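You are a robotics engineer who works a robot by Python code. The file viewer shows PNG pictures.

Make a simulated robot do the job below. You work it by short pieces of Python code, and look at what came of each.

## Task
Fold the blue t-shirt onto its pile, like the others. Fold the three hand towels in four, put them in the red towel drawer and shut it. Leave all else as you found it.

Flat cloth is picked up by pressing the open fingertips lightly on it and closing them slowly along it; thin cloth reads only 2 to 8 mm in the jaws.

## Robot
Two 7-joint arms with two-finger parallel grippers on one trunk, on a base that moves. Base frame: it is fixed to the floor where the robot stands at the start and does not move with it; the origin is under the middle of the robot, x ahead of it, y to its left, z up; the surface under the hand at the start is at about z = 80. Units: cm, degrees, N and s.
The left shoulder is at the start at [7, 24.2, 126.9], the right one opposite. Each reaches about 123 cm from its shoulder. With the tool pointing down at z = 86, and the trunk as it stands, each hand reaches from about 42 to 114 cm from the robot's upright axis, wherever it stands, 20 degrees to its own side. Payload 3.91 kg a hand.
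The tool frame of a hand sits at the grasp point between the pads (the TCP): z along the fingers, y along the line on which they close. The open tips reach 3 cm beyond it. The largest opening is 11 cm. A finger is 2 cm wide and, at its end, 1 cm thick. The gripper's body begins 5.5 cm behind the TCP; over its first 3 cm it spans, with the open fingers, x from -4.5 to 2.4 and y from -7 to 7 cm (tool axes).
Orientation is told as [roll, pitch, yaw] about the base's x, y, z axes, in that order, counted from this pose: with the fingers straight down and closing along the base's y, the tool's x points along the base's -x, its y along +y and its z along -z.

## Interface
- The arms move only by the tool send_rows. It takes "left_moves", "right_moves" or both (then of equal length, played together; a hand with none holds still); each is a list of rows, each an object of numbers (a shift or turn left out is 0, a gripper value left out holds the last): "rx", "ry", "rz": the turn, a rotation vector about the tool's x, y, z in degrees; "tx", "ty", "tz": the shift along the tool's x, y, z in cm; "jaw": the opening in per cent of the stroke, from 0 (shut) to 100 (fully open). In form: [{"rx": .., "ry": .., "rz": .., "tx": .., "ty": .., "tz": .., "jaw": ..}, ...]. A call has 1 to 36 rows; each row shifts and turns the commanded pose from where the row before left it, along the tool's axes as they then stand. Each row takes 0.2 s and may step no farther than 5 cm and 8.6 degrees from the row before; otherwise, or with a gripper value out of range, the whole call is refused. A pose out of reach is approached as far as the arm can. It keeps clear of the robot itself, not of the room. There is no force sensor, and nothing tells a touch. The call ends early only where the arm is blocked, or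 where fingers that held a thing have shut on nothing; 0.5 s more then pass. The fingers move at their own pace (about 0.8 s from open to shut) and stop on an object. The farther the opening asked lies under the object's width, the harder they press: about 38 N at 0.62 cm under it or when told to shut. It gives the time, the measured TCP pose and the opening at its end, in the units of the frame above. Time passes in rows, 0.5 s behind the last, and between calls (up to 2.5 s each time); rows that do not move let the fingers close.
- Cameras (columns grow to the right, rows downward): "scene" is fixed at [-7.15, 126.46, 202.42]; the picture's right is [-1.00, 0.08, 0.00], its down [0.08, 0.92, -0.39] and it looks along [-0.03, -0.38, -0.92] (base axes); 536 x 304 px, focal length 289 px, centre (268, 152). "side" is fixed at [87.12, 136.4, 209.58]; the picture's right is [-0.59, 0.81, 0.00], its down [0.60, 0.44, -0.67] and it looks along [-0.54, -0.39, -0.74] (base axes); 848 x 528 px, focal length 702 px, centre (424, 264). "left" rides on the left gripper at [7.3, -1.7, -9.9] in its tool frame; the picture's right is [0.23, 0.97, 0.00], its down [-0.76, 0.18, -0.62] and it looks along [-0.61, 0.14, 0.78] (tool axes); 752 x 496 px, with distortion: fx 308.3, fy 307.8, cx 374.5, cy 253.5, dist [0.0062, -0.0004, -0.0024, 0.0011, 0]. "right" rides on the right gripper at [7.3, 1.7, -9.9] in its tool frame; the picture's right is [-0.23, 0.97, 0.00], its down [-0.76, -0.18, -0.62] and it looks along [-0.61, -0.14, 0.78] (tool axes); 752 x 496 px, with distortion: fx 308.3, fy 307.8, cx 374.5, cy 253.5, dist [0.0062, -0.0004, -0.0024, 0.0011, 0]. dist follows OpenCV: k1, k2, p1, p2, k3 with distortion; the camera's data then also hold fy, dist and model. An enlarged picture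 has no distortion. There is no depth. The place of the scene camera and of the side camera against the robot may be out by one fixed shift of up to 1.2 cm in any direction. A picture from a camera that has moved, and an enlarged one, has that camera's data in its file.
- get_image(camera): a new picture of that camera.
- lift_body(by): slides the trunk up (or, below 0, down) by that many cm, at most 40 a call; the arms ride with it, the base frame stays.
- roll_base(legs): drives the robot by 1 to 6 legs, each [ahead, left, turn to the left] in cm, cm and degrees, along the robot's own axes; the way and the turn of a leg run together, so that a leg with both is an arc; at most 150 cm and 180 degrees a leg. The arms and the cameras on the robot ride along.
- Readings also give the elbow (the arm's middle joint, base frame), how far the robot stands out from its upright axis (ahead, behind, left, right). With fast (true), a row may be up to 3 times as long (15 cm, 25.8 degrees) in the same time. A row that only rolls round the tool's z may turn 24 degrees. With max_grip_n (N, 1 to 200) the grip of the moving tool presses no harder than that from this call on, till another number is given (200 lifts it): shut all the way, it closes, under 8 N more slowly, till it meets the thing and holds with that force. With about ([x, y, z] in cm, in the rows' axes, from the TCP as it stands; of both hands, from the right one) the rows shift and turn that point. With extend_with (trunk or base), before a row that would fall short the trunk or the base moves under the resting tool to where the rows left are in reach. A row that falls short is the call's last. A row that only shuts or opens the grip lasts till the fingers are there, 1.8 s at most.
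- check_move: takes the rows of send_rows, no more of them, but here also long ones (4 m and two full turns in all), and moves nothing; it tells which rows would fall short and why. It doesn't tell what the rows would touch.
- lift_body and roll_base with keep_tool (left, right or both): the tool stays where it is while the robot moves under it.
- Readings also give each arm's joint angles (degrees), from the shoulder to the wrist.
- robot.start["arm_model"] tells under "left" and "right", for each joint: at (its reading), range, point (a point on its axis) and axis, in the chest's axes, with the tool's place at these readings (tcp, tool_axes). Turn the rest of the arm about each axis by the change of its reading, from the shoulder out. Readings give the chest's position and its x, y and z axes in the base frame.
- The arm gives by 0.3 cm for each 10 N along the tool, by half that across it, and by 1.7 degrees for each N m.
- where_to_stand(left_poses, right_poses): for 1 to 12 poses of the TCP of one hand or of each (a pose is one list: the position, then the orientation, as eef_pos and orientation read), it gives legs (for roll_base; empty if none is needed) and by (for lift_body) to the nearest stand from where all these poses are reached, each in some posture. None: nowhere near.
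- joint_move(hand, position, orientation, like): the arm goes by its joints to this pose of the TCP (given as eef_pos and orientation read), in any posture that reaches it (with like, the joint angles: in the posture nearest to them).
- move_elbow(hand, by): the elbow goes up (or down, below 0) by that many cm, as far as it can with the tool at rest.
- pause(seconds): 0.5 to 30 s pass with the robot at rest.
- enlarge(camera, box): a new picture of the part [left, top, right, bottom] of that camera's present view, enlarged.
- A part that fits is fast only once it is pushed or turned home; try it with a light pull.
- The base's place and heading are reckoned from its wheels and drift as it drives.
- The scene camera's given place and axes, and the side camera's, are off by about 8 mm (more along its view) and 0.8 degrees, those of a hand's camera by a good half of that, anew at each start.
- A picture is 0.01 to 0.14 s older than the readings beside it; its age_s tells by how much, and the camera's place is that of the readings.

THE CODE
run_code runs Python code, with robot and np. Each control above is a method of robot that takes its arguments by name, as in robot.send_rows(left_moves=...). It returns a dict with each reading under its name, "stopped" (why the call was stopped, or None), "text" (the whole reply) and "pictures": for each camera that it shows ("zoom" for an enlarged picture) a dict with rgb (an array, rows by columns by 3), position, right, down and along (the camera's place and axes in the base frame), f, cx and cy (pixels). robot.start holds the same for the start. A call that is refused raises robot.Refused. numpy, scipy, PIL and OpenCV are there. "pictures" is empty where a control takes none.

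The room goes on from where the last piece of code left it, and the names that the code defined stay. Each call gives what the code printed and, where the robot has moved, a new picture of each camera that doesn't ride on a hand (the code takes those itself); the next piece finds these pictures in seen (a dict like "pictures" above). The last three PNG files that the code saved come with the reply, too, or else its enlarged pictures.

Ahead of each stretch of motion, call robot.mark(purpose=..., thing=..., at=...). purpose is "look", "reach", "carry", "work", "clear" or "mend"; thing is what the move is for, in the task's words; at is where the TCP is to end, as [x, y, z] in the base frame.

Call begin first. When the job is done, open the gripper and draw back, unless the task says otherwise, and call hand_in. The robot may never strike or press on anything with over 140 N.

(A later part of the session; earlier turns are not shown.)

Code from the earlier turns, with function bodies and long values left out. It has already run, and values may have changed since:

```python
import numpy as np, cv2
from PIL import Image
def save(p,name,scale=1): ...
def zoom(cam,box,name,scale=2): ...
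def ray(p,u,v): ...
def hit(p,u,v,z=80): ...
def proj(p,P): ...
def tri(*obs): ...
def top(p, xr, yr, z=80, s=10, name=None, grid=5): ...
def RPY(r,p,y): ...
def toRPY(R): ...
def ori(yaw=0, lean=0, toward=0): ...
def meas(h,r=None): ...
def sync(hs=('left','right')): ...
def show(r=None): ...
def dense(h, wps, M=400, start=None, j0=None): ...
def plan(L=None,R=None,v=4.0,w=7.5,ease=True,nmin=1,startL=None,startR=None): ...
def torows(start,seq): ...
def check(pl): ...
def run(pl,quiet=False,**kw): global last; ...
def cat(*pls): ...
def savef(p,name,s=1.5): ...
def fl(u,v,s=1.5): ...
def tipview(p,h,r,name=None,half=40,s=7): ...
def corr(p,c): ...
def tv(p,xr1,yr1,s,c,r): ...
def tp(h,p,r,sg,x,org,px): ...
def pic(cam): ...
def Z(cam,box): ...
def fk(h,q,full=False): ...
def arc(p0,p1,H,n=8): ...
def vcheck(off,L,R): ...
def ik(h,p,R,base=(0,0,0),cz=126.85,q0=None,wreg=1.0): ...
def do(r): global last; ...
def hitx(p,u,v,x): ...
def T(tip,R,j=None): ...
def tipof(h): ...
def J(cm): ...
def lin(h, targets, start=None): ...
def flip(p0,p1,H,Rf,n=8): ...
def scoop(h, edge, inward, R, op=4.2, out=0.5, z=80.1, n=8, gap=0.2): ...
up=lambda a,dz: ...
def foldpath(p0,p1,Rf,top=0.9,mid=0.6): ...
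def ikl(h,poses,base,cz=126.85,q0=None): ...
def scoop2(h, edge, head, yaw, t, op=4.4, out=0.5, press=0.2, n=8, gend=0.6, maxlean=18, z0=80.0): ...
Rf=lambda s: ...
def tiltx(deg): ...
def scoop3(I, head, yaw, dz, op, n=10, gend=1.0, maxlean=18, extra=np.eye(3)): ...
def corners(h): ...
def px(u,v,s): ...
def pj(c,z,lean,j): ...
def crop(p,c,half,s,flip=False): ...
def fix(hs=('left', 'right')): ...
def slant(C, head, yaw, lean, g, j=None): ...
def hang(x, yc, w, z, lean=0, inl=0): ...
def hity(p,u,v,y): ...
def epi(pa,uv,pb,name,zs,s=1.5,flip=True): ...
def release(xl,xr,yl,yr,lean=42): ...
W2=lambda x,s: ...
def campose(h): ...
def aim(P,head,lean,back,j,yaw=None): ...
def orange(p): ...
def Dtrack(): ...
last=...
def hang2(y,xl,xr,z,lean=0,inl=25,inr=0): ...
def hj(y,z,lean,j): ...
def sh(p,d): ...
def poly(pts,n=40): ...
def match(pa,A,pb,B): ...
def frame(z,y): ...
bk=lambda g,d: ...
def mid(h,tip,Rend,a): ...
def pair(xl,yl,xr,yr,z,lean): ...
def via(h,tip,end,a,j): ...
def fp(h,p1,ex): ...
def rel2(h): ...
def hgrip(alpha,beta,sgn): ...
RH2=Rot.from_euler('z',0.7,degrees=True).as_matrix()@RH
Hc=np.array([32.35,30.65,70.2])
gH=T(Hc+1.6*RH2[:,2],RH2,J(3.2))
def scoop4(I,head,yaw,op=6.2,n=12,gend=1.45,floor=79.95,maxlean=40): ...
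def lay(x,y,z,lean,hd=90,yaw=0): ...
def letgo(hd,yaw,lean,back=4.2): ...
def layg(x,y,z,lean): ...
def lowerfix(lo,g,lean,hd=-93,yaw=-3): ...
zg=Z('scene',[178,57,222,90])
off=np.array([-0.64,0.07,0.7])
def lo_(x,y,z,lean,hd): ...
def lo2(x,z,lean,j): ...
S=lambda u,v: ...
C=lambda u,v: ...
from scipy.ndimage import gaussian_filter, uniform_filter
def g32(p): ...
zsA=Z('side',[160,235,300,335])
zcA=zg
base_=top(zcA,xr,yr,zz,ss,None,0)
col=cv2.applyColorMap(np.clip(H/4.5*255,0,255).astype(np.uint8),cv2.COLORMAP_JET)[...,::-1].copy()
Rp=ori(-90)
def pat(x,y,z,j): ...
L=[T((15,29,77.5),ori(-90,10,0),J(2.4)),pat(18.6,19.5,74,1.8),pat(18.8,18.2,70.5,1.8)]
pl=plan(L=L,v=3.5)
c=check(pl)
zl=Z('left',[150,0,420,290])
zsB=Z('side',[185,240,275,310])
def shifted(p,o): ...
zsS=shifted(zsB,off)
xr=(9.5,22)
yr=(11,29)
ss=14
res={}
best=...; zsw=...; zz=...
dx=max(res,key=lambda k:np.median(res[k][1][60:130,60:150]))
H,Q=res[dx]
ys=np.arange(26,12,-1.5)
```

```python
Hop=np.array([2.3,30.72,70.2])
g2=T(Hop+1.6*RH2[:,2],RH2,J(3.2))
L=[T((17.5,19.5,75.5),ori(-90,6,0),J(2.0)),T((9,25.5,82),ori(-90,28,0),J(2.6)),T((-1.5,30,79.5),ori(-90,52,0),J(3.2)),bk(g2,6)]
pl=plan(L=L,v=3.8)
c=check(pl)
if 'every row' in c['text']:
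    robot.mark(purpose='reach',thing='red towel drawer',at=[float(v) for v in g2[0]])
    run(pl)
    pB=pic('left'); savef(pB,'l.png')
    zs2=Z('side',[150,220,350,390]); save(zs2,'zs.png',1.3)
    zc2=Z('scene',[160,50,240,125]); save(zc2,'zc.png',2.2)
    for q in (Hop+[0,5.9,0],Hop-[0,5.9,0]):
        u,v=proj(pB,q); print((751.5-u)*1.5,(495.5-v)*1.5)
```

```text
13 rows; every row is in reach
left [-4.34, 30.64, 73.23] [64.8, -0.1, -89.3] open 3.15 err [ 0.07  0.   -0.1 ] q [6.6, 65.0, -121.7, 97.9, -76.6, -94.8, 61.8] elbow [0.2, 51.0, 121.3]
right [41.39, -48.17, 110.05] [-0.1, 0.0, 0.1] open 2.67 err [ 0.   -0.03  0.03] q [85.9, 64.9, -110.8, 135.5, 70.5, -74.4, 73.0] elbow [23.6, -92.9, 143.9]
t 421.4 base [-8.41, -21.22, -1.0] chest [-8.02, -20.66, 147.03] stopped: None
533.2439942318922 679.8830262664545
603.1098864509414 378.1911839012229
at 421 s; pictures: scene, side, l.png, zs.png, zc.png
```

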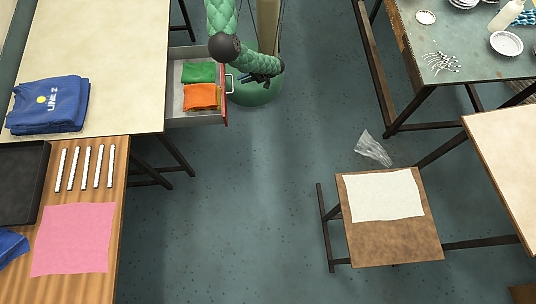

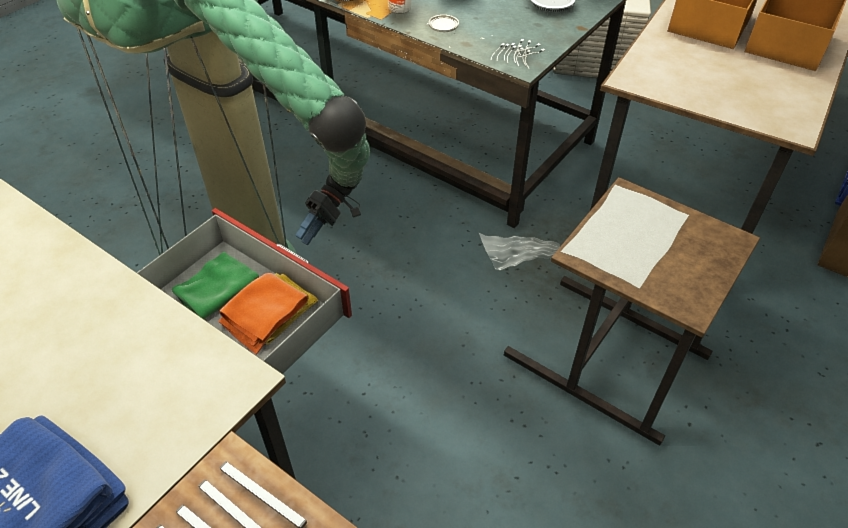

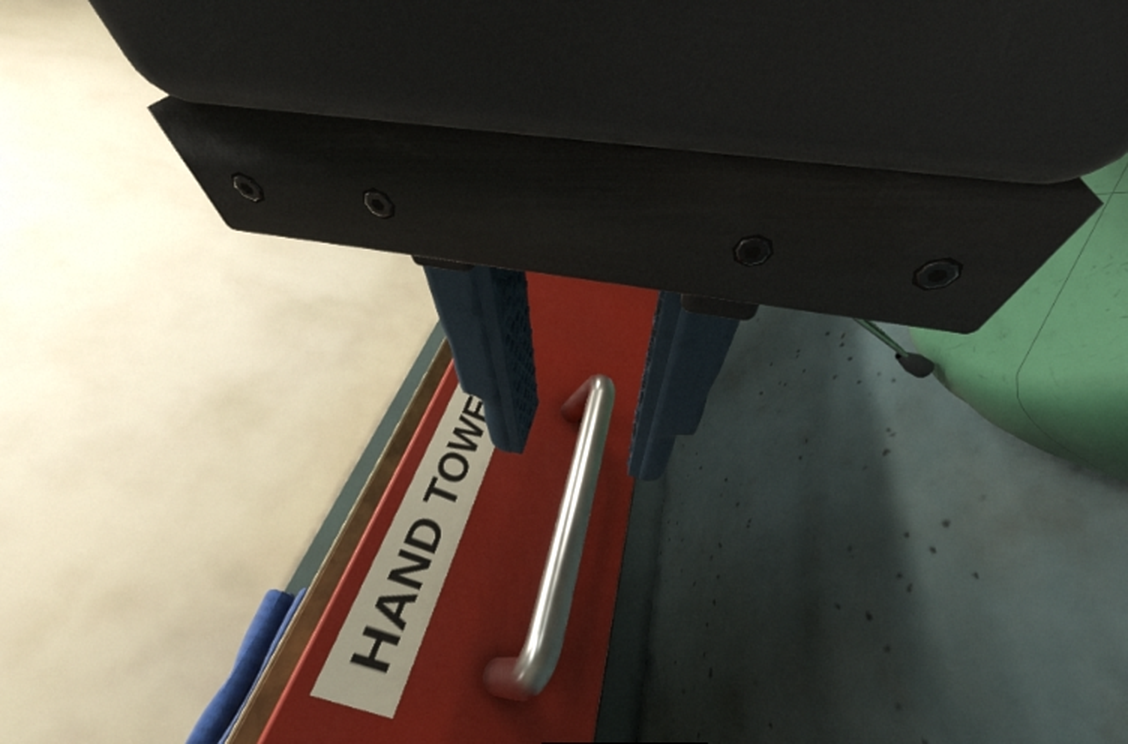

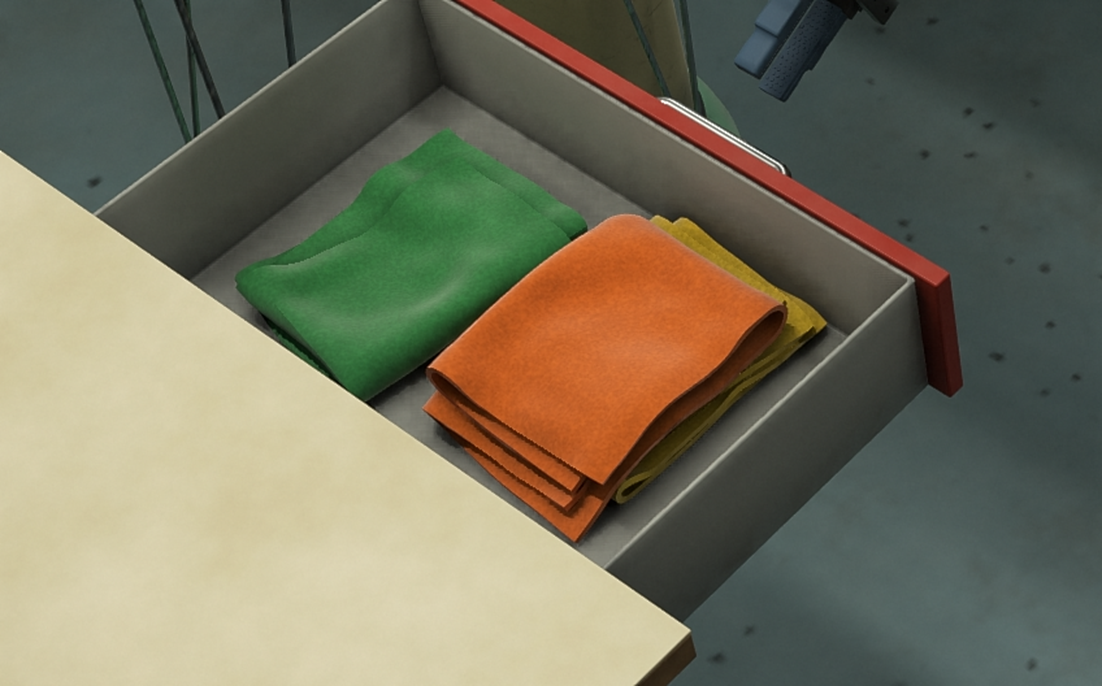

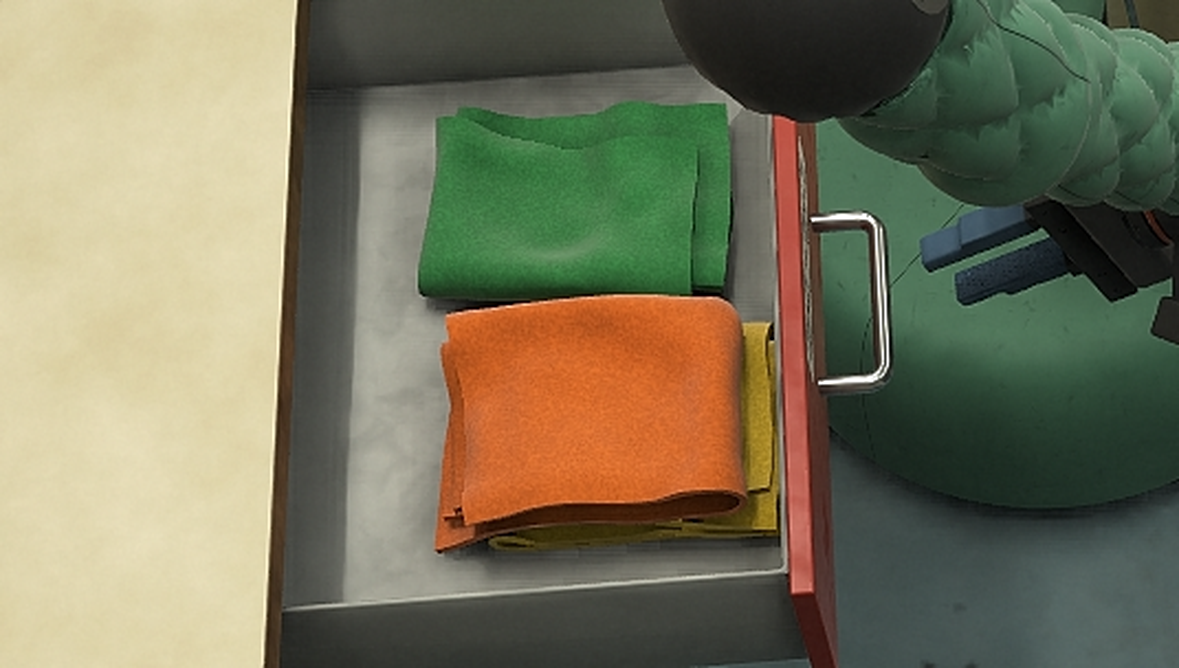

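```python
pl=plan(L=[g2],v=2.5)
pl['left']+=lin('left',[((g2[0],RH2,0),4)],start=g2)
run(pl)
if 0.7<last['left_opening']<1.5:
    endp=np.array([gH[0][0]+0.35,30.63,g2[0][2]])
    robot.mark(purpose='work',thing='red towel drawer',at=[float(v) for v in endp])
    e=(g2[0]+(endp-g2[0])*8/30.4,RH2,0)
    run(plan(L=[e],v=1.5))
    zs2=Z('side',[150,220,350,390]); save(zs2,'zs.png',1.3)
    zc2=Z('scene',[160,50,240,125]); save(zc2,'zc.png',2.2)
```

```text
left [1.1, 30.74, 70.73] [65.2, 0.2, -89.3] open 1.17 err [ 0.07  0.04 -0.06] q [10.1, 64.1, -120.3, 96.2, -74.4, -90.7, 62.2] elbow [1.9, 50.6, 120.7]
right [41.39, -48.18, 110.05] [-0.1, 0.0, 0.1] open 2.67 err [ 0.   -0.04  0.03] q [85.9, 64.9, -110.8, 135.6, 70.4, -74.4, 73.0] elbow [23.6, -92.9, 143.9]
t 423.9 base [-8.41, -21.22, -1.0] chest [-7.97, -20.67, 147.05] stopped: None
left [8.97, 30.7, 70.75] [64.9, 0.2, -89.3] open 1.17 err [-0.06  0.02 -0.04] q [15.4, 66.0, -118.3, 98.3, -72.3, -83.8, 60.9] elbow [4.1, 51.4, 122.5]
right [41.39, -48.19, 110.05] [-0.1, 0.0, 0.1] open 2.67 err [ 0.   -0.05  0.03] q [85.9, 65.0, -110.8, 135.6, 70.4, -74.4, 73.0] elbow [23.5, -92.9, 143.9]
t 425.8 base [-8.41, -21.22, -1.0] chest [-7.94, -20.69, 147.04] stopped: None
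at 426 s; pictures: scene, side, zs.png, zc.png
```

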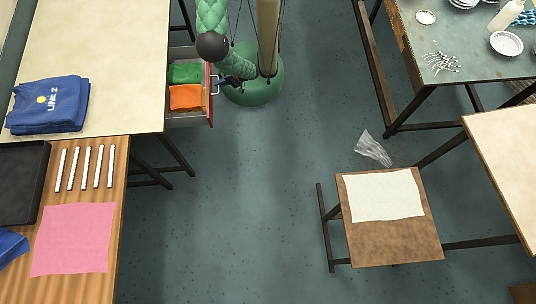

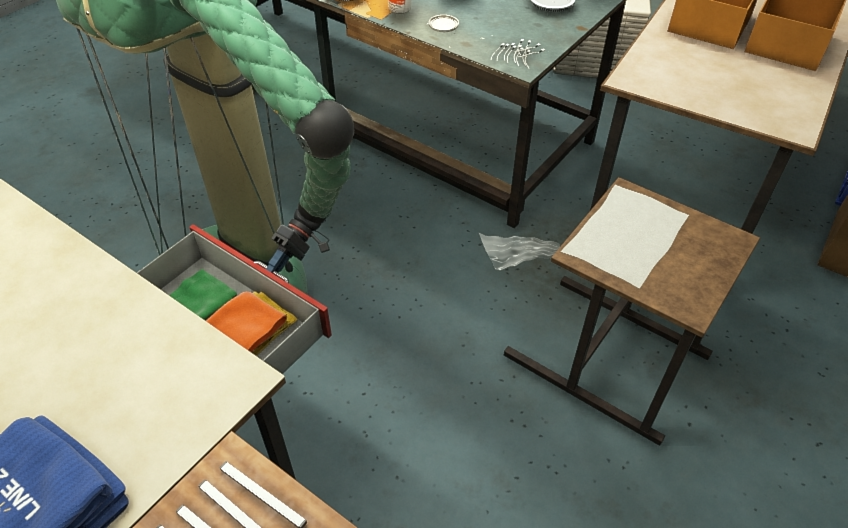

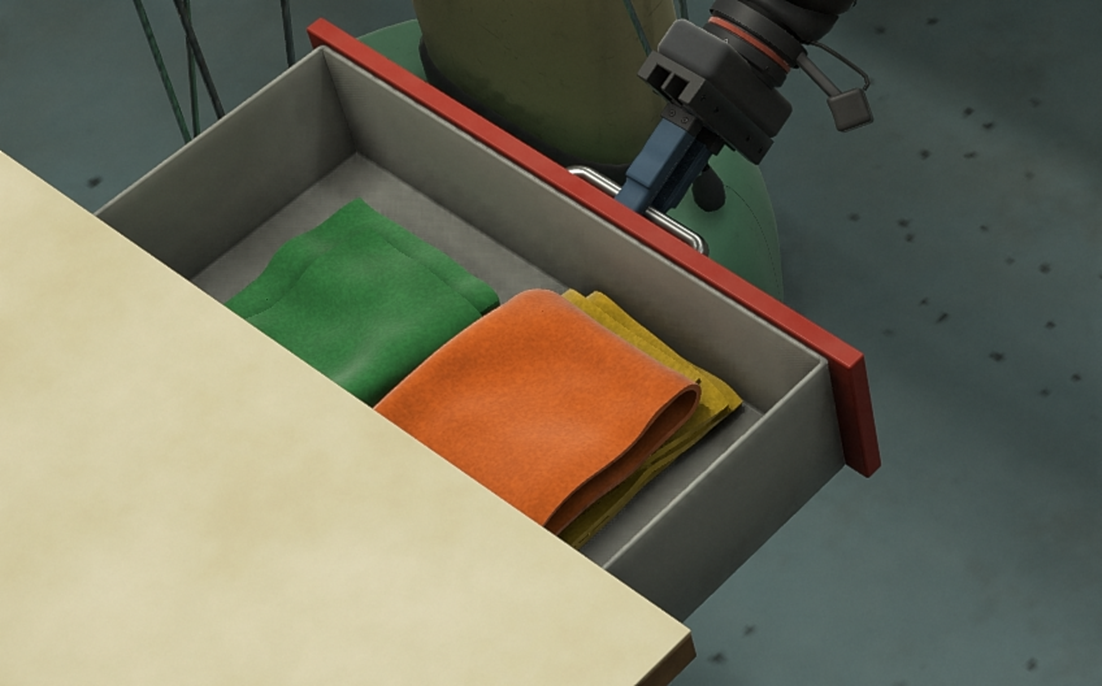

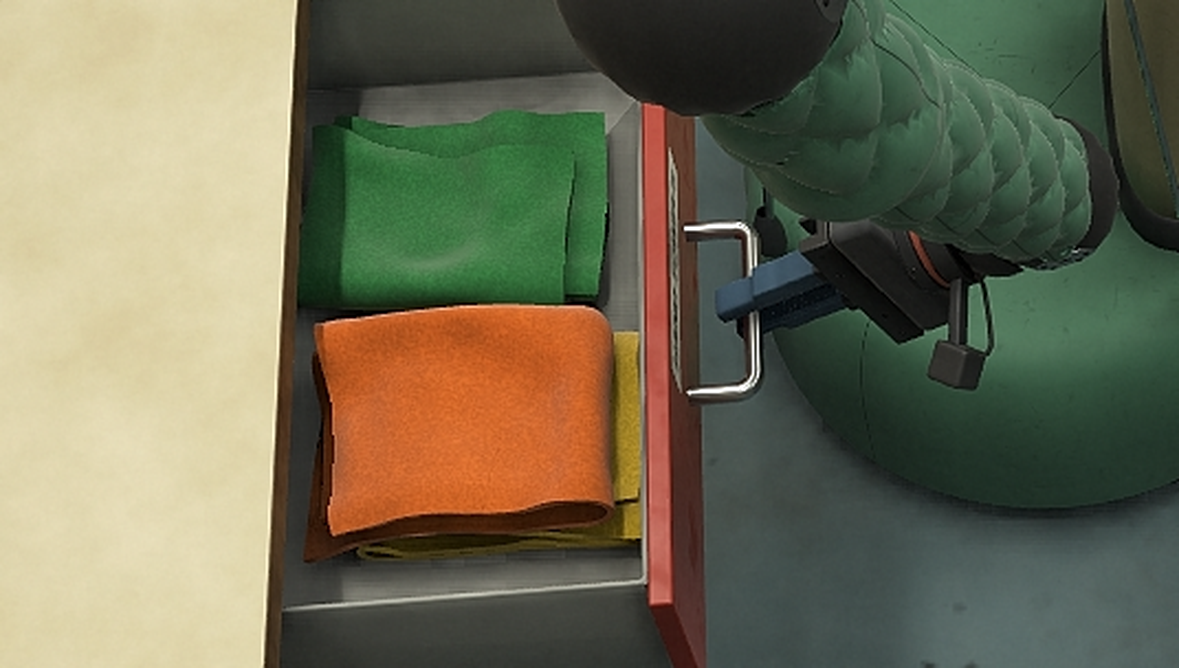

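```python
a=(endp-np.array([2.4,0,0]),RH2,0)
pl=plan(L=[a],v=2.0)
pl['left']+=lin('left',[((endp,RH2,0),4)],start=a)
try:
    run(pl)
except RuntimeError as ex: print(ex)
print('closed grip was at',gH[0])
pB=pic('left'); savef(pB,'l.png')
```

```text
left [31.12, 30.59, 70.79] [65.0, 0.1, -89.3] open 1.17 err [-0.31 -0.04 -0.  ] q [29.0, 66.0, -112.1, 96.8, -64.2, -66.0, 57.9] elbow [10.1, 51.3, 124.3]
right [41.37, -48.21, 110.04] [-0.1, 0.0, 0.1] open 2.67 err [-0.02 -0.07  0.02] q [85.9, 65.0, -110.8, 135.7, 70.4, -74.5, 73.1] elbow [23.5, -92.9, 143.9]
t 429.2 base [-8.42, -21.22, -1.0] chest [-7.89, -20.73, 146.97] stopped: None
closed grip was at [31.08 30.63 70.79]
at 429 s; pictures: scene, side, l.png
```

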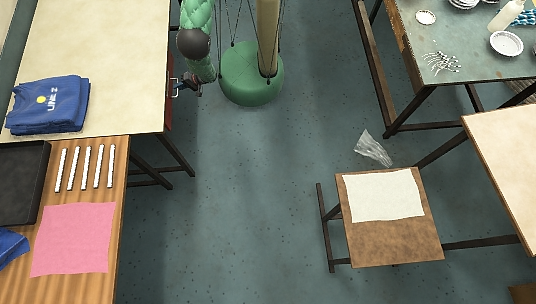

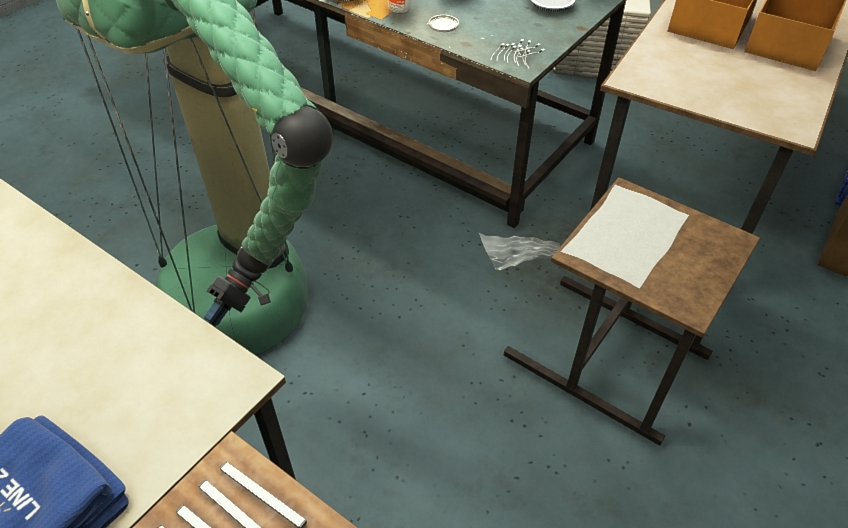

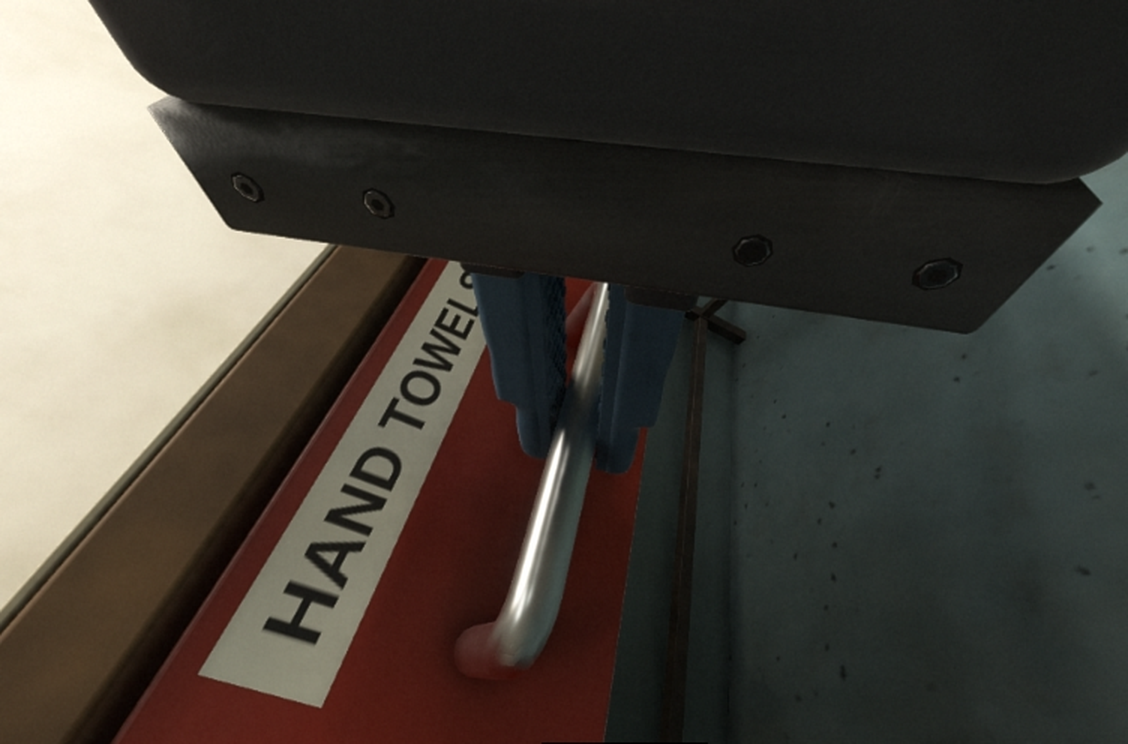

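```python
p=gH[0].copy()
rows=lin('left',[((p,RH2,J(3.0)),2)])
pl=plan(L=[(p-RH2[:,2]*5,RH2,J(3.4)),T((18,31,80),RH2,J(5))],v=3.5,startL=rows[-1])
robot.mark(purpose='clear',thing='red towel drawer',at=[float(v) for v in pl['left'][-1][0]])
run({'left':rows+pl['left']})
pB=pic('left'); savef(pB,'l.png')
zc2=Z('scene',[0,0,230,150]); save(zc2,'zc.png',2.2)
zs2=Z('side',[0,380,200,528]); save(zs2,'zs.png',1.3)
for q in (Hc+[-0.1,5.9,0],Hc-[-0.1,5.9,0]):
    u,v=proj(pB,q); print((751.5-u)*1.5,(495.5-v)*1.5)
```

```text
Traceback (most recent call last):
  File "code152", line 3, in <module>
    pl=plan(L=[(p-RH2[:,2]*5,RH2,J(3.4)),T((18,31,80),RH2,J(5))],v=3.5,startL=rows[-1])
  File "code4", line 31, in plan
    hs={h:dense(h,x,start=s) for h,x,s in (('left',L,startL),('right',R,startR)) if x}
          ~~~~~^^^^^^^^^^^^^
  File "code4", line 25, in dense
    p0,Rs=start or cmd[h]; P=[p0];RR=[Rs];J=[jaw[h] if j0 is None else j0]
    ^^^^^
ValueError: too many values to unpack (expected 2)
at 429 s; pictures: none, as the robot has not moved
```

```python
pl=plan(L=[(p-RH2[:,2]*5,RH2,J(3.4)),T((18,31,80),RH2,J(5))],v=3.5,startL=rows[-1][:2])
pl['left']=[(a,b,max(j,J(3.0))) for a,b,j in pl['left']]
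robot.mark(purpose='clear',thing='red towel drawer',at=[float(v) for v in pl['left'][-1][0]])
run({'left':rows+[rows[-1]]+pl['left']})
pB=pic('left'); savef(pB,'l.png')
zc2=Z('scene',[0,0,230,150]); save(zc2,'zc.png',2.2)
zs2=Z('side',[0,380,200,528]); save(zs2,'zs.png',1.3)
for q in (Hc+[-0.1,5.9,0],Hc-[-0.1,5.9,0]):
    u,v=proj(pB,q); print((751.5-u)*1.5,(495.5-v)*1.5)
```

```text
left [15.3, 31.01, 81.21] [64.9, 0.0, -89.1] open 4.86 err [ 0.02  0.04 -0.06] q [21.4, 77.5, -115.7, 112.9, -72.4, -76.4, 55.1] elbow [3.2, 55.4, 132.6]
right [41.39, -48.17, 110.06] [-0.1, 0.0, 0.1] open 2.67 err [ 0.   -0.03  0.04] q [85.9, 65.0, -110.8, 135.6, 70.5, -74.4, 73.0] elbow [23.5, -92.9, 143.9]
t 431.6 base [-8.41, -21.22, -1.0] chest [-7.94, -20.64, 146.99] stopped: None
606.7351990134819 705.4892495321338
636.1851756478424 492.8010150062129
at 432 s; pictures: scene, side, l.png, zc.png, zs.png
```

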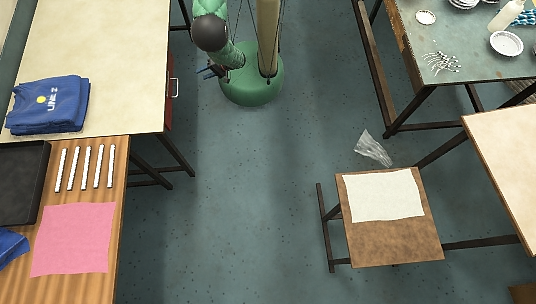

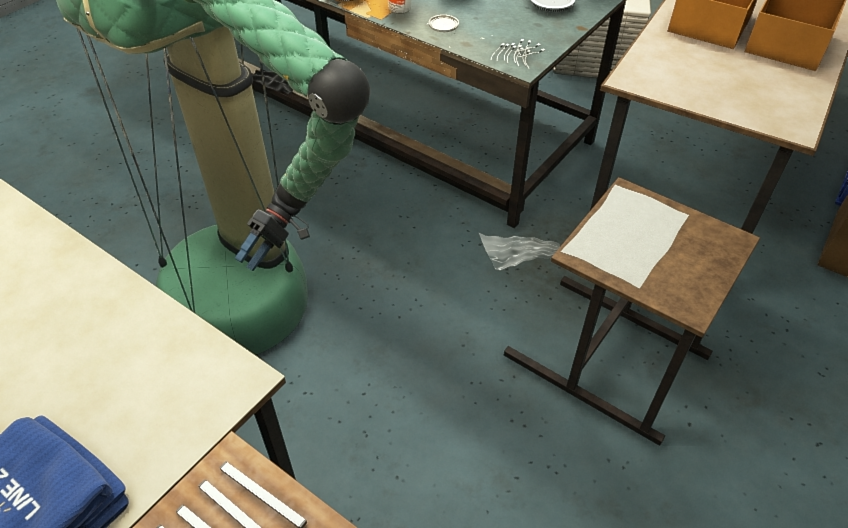

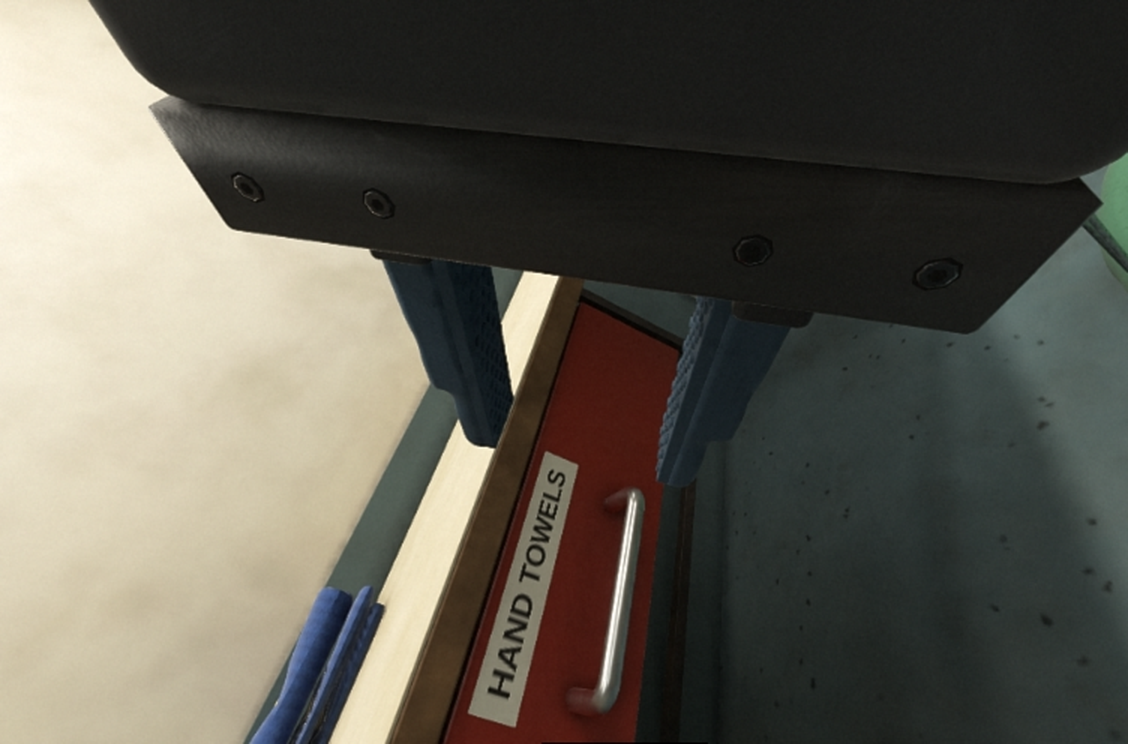

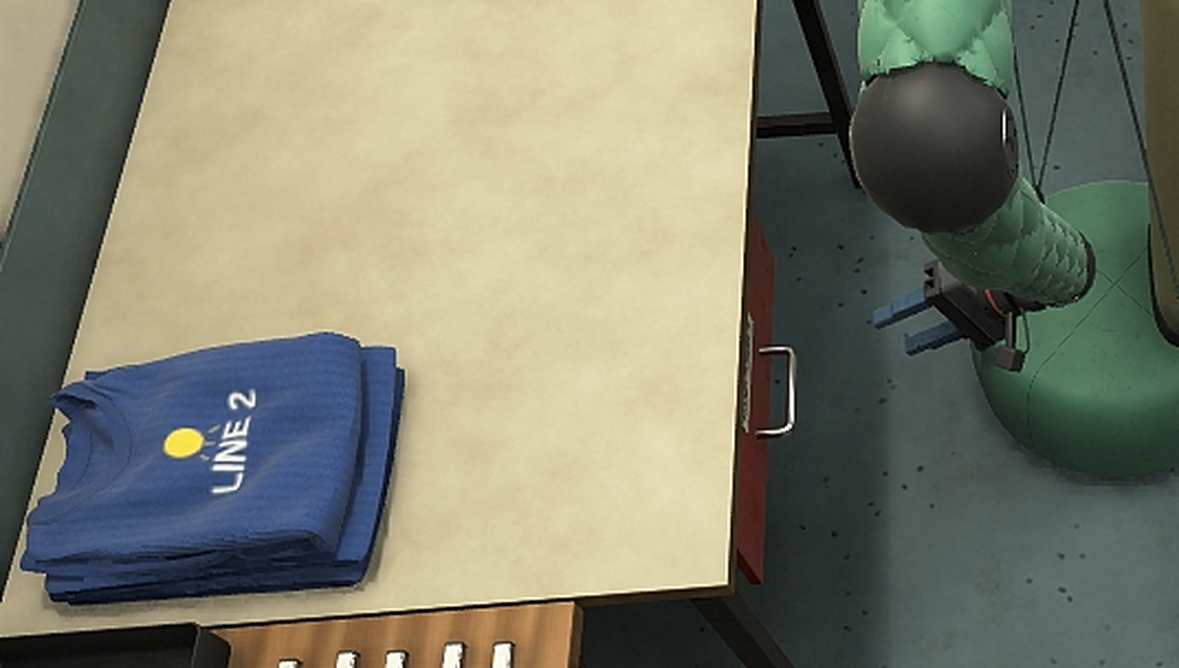

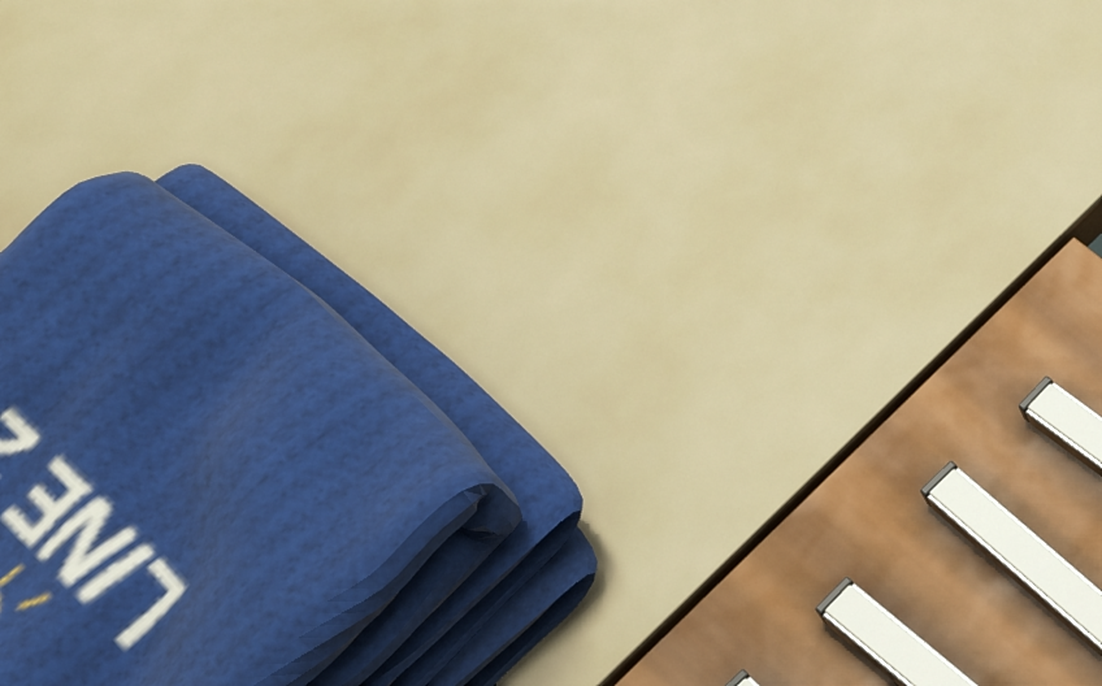

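```python
for cam in ('scene','side'):
    a=np.asarray(robot.start['pictures'][cam]['rgb']).astype(np.uint8); b=np.asarray(robot.get_image(camera=cam)['pictures'][cam]['rgb']).astype(np.uint8)
    im=Image.fromarray(np.vstack([a,b])); s=1.8 if cam=='scene' else 1.1
    im.resize((int(im.width*s),int(im.height*s)),Image.LANCZOS).save(cam+'_cmp.png')
```

```text
at 432 s; pictures: scene_cmp.png, side_cmp.png
```

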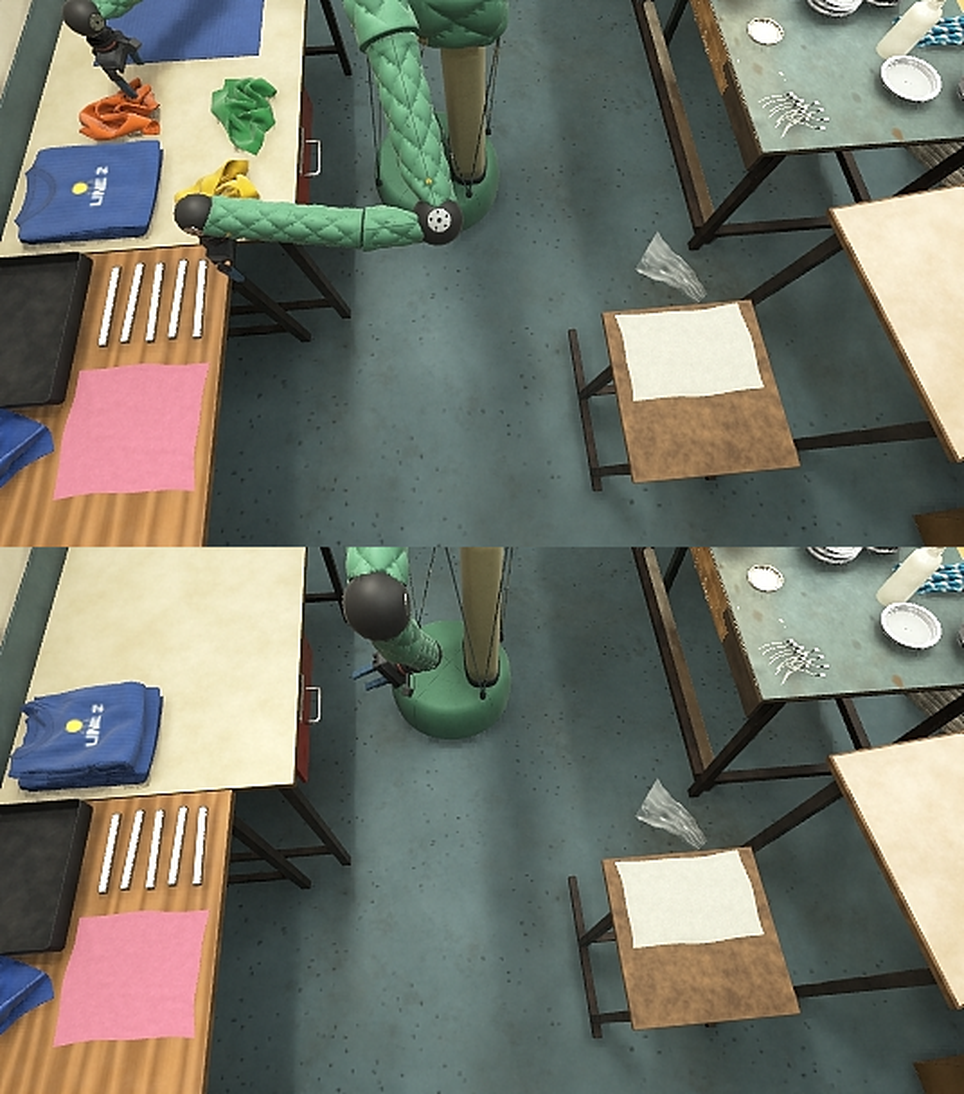

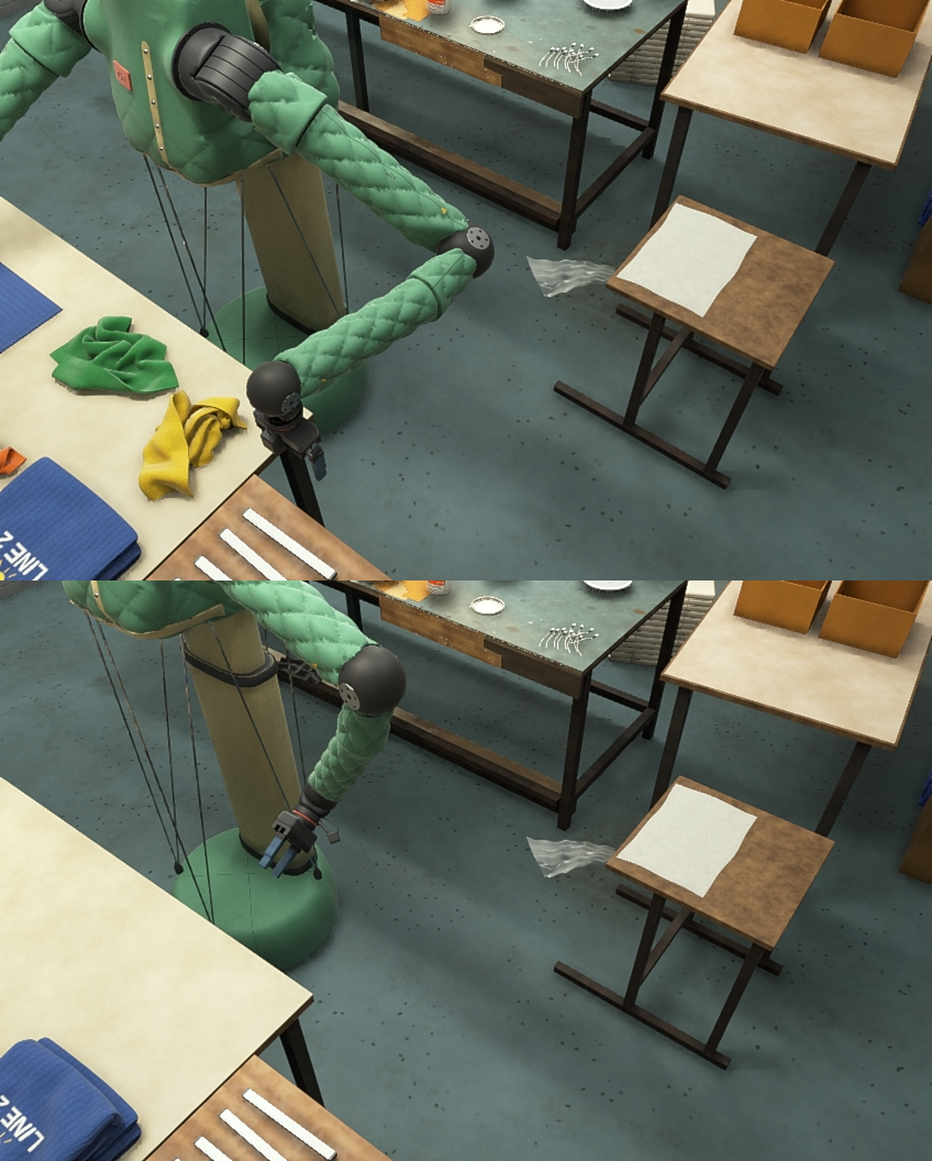

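Request:
hand_in()

```text
Handed in.
```

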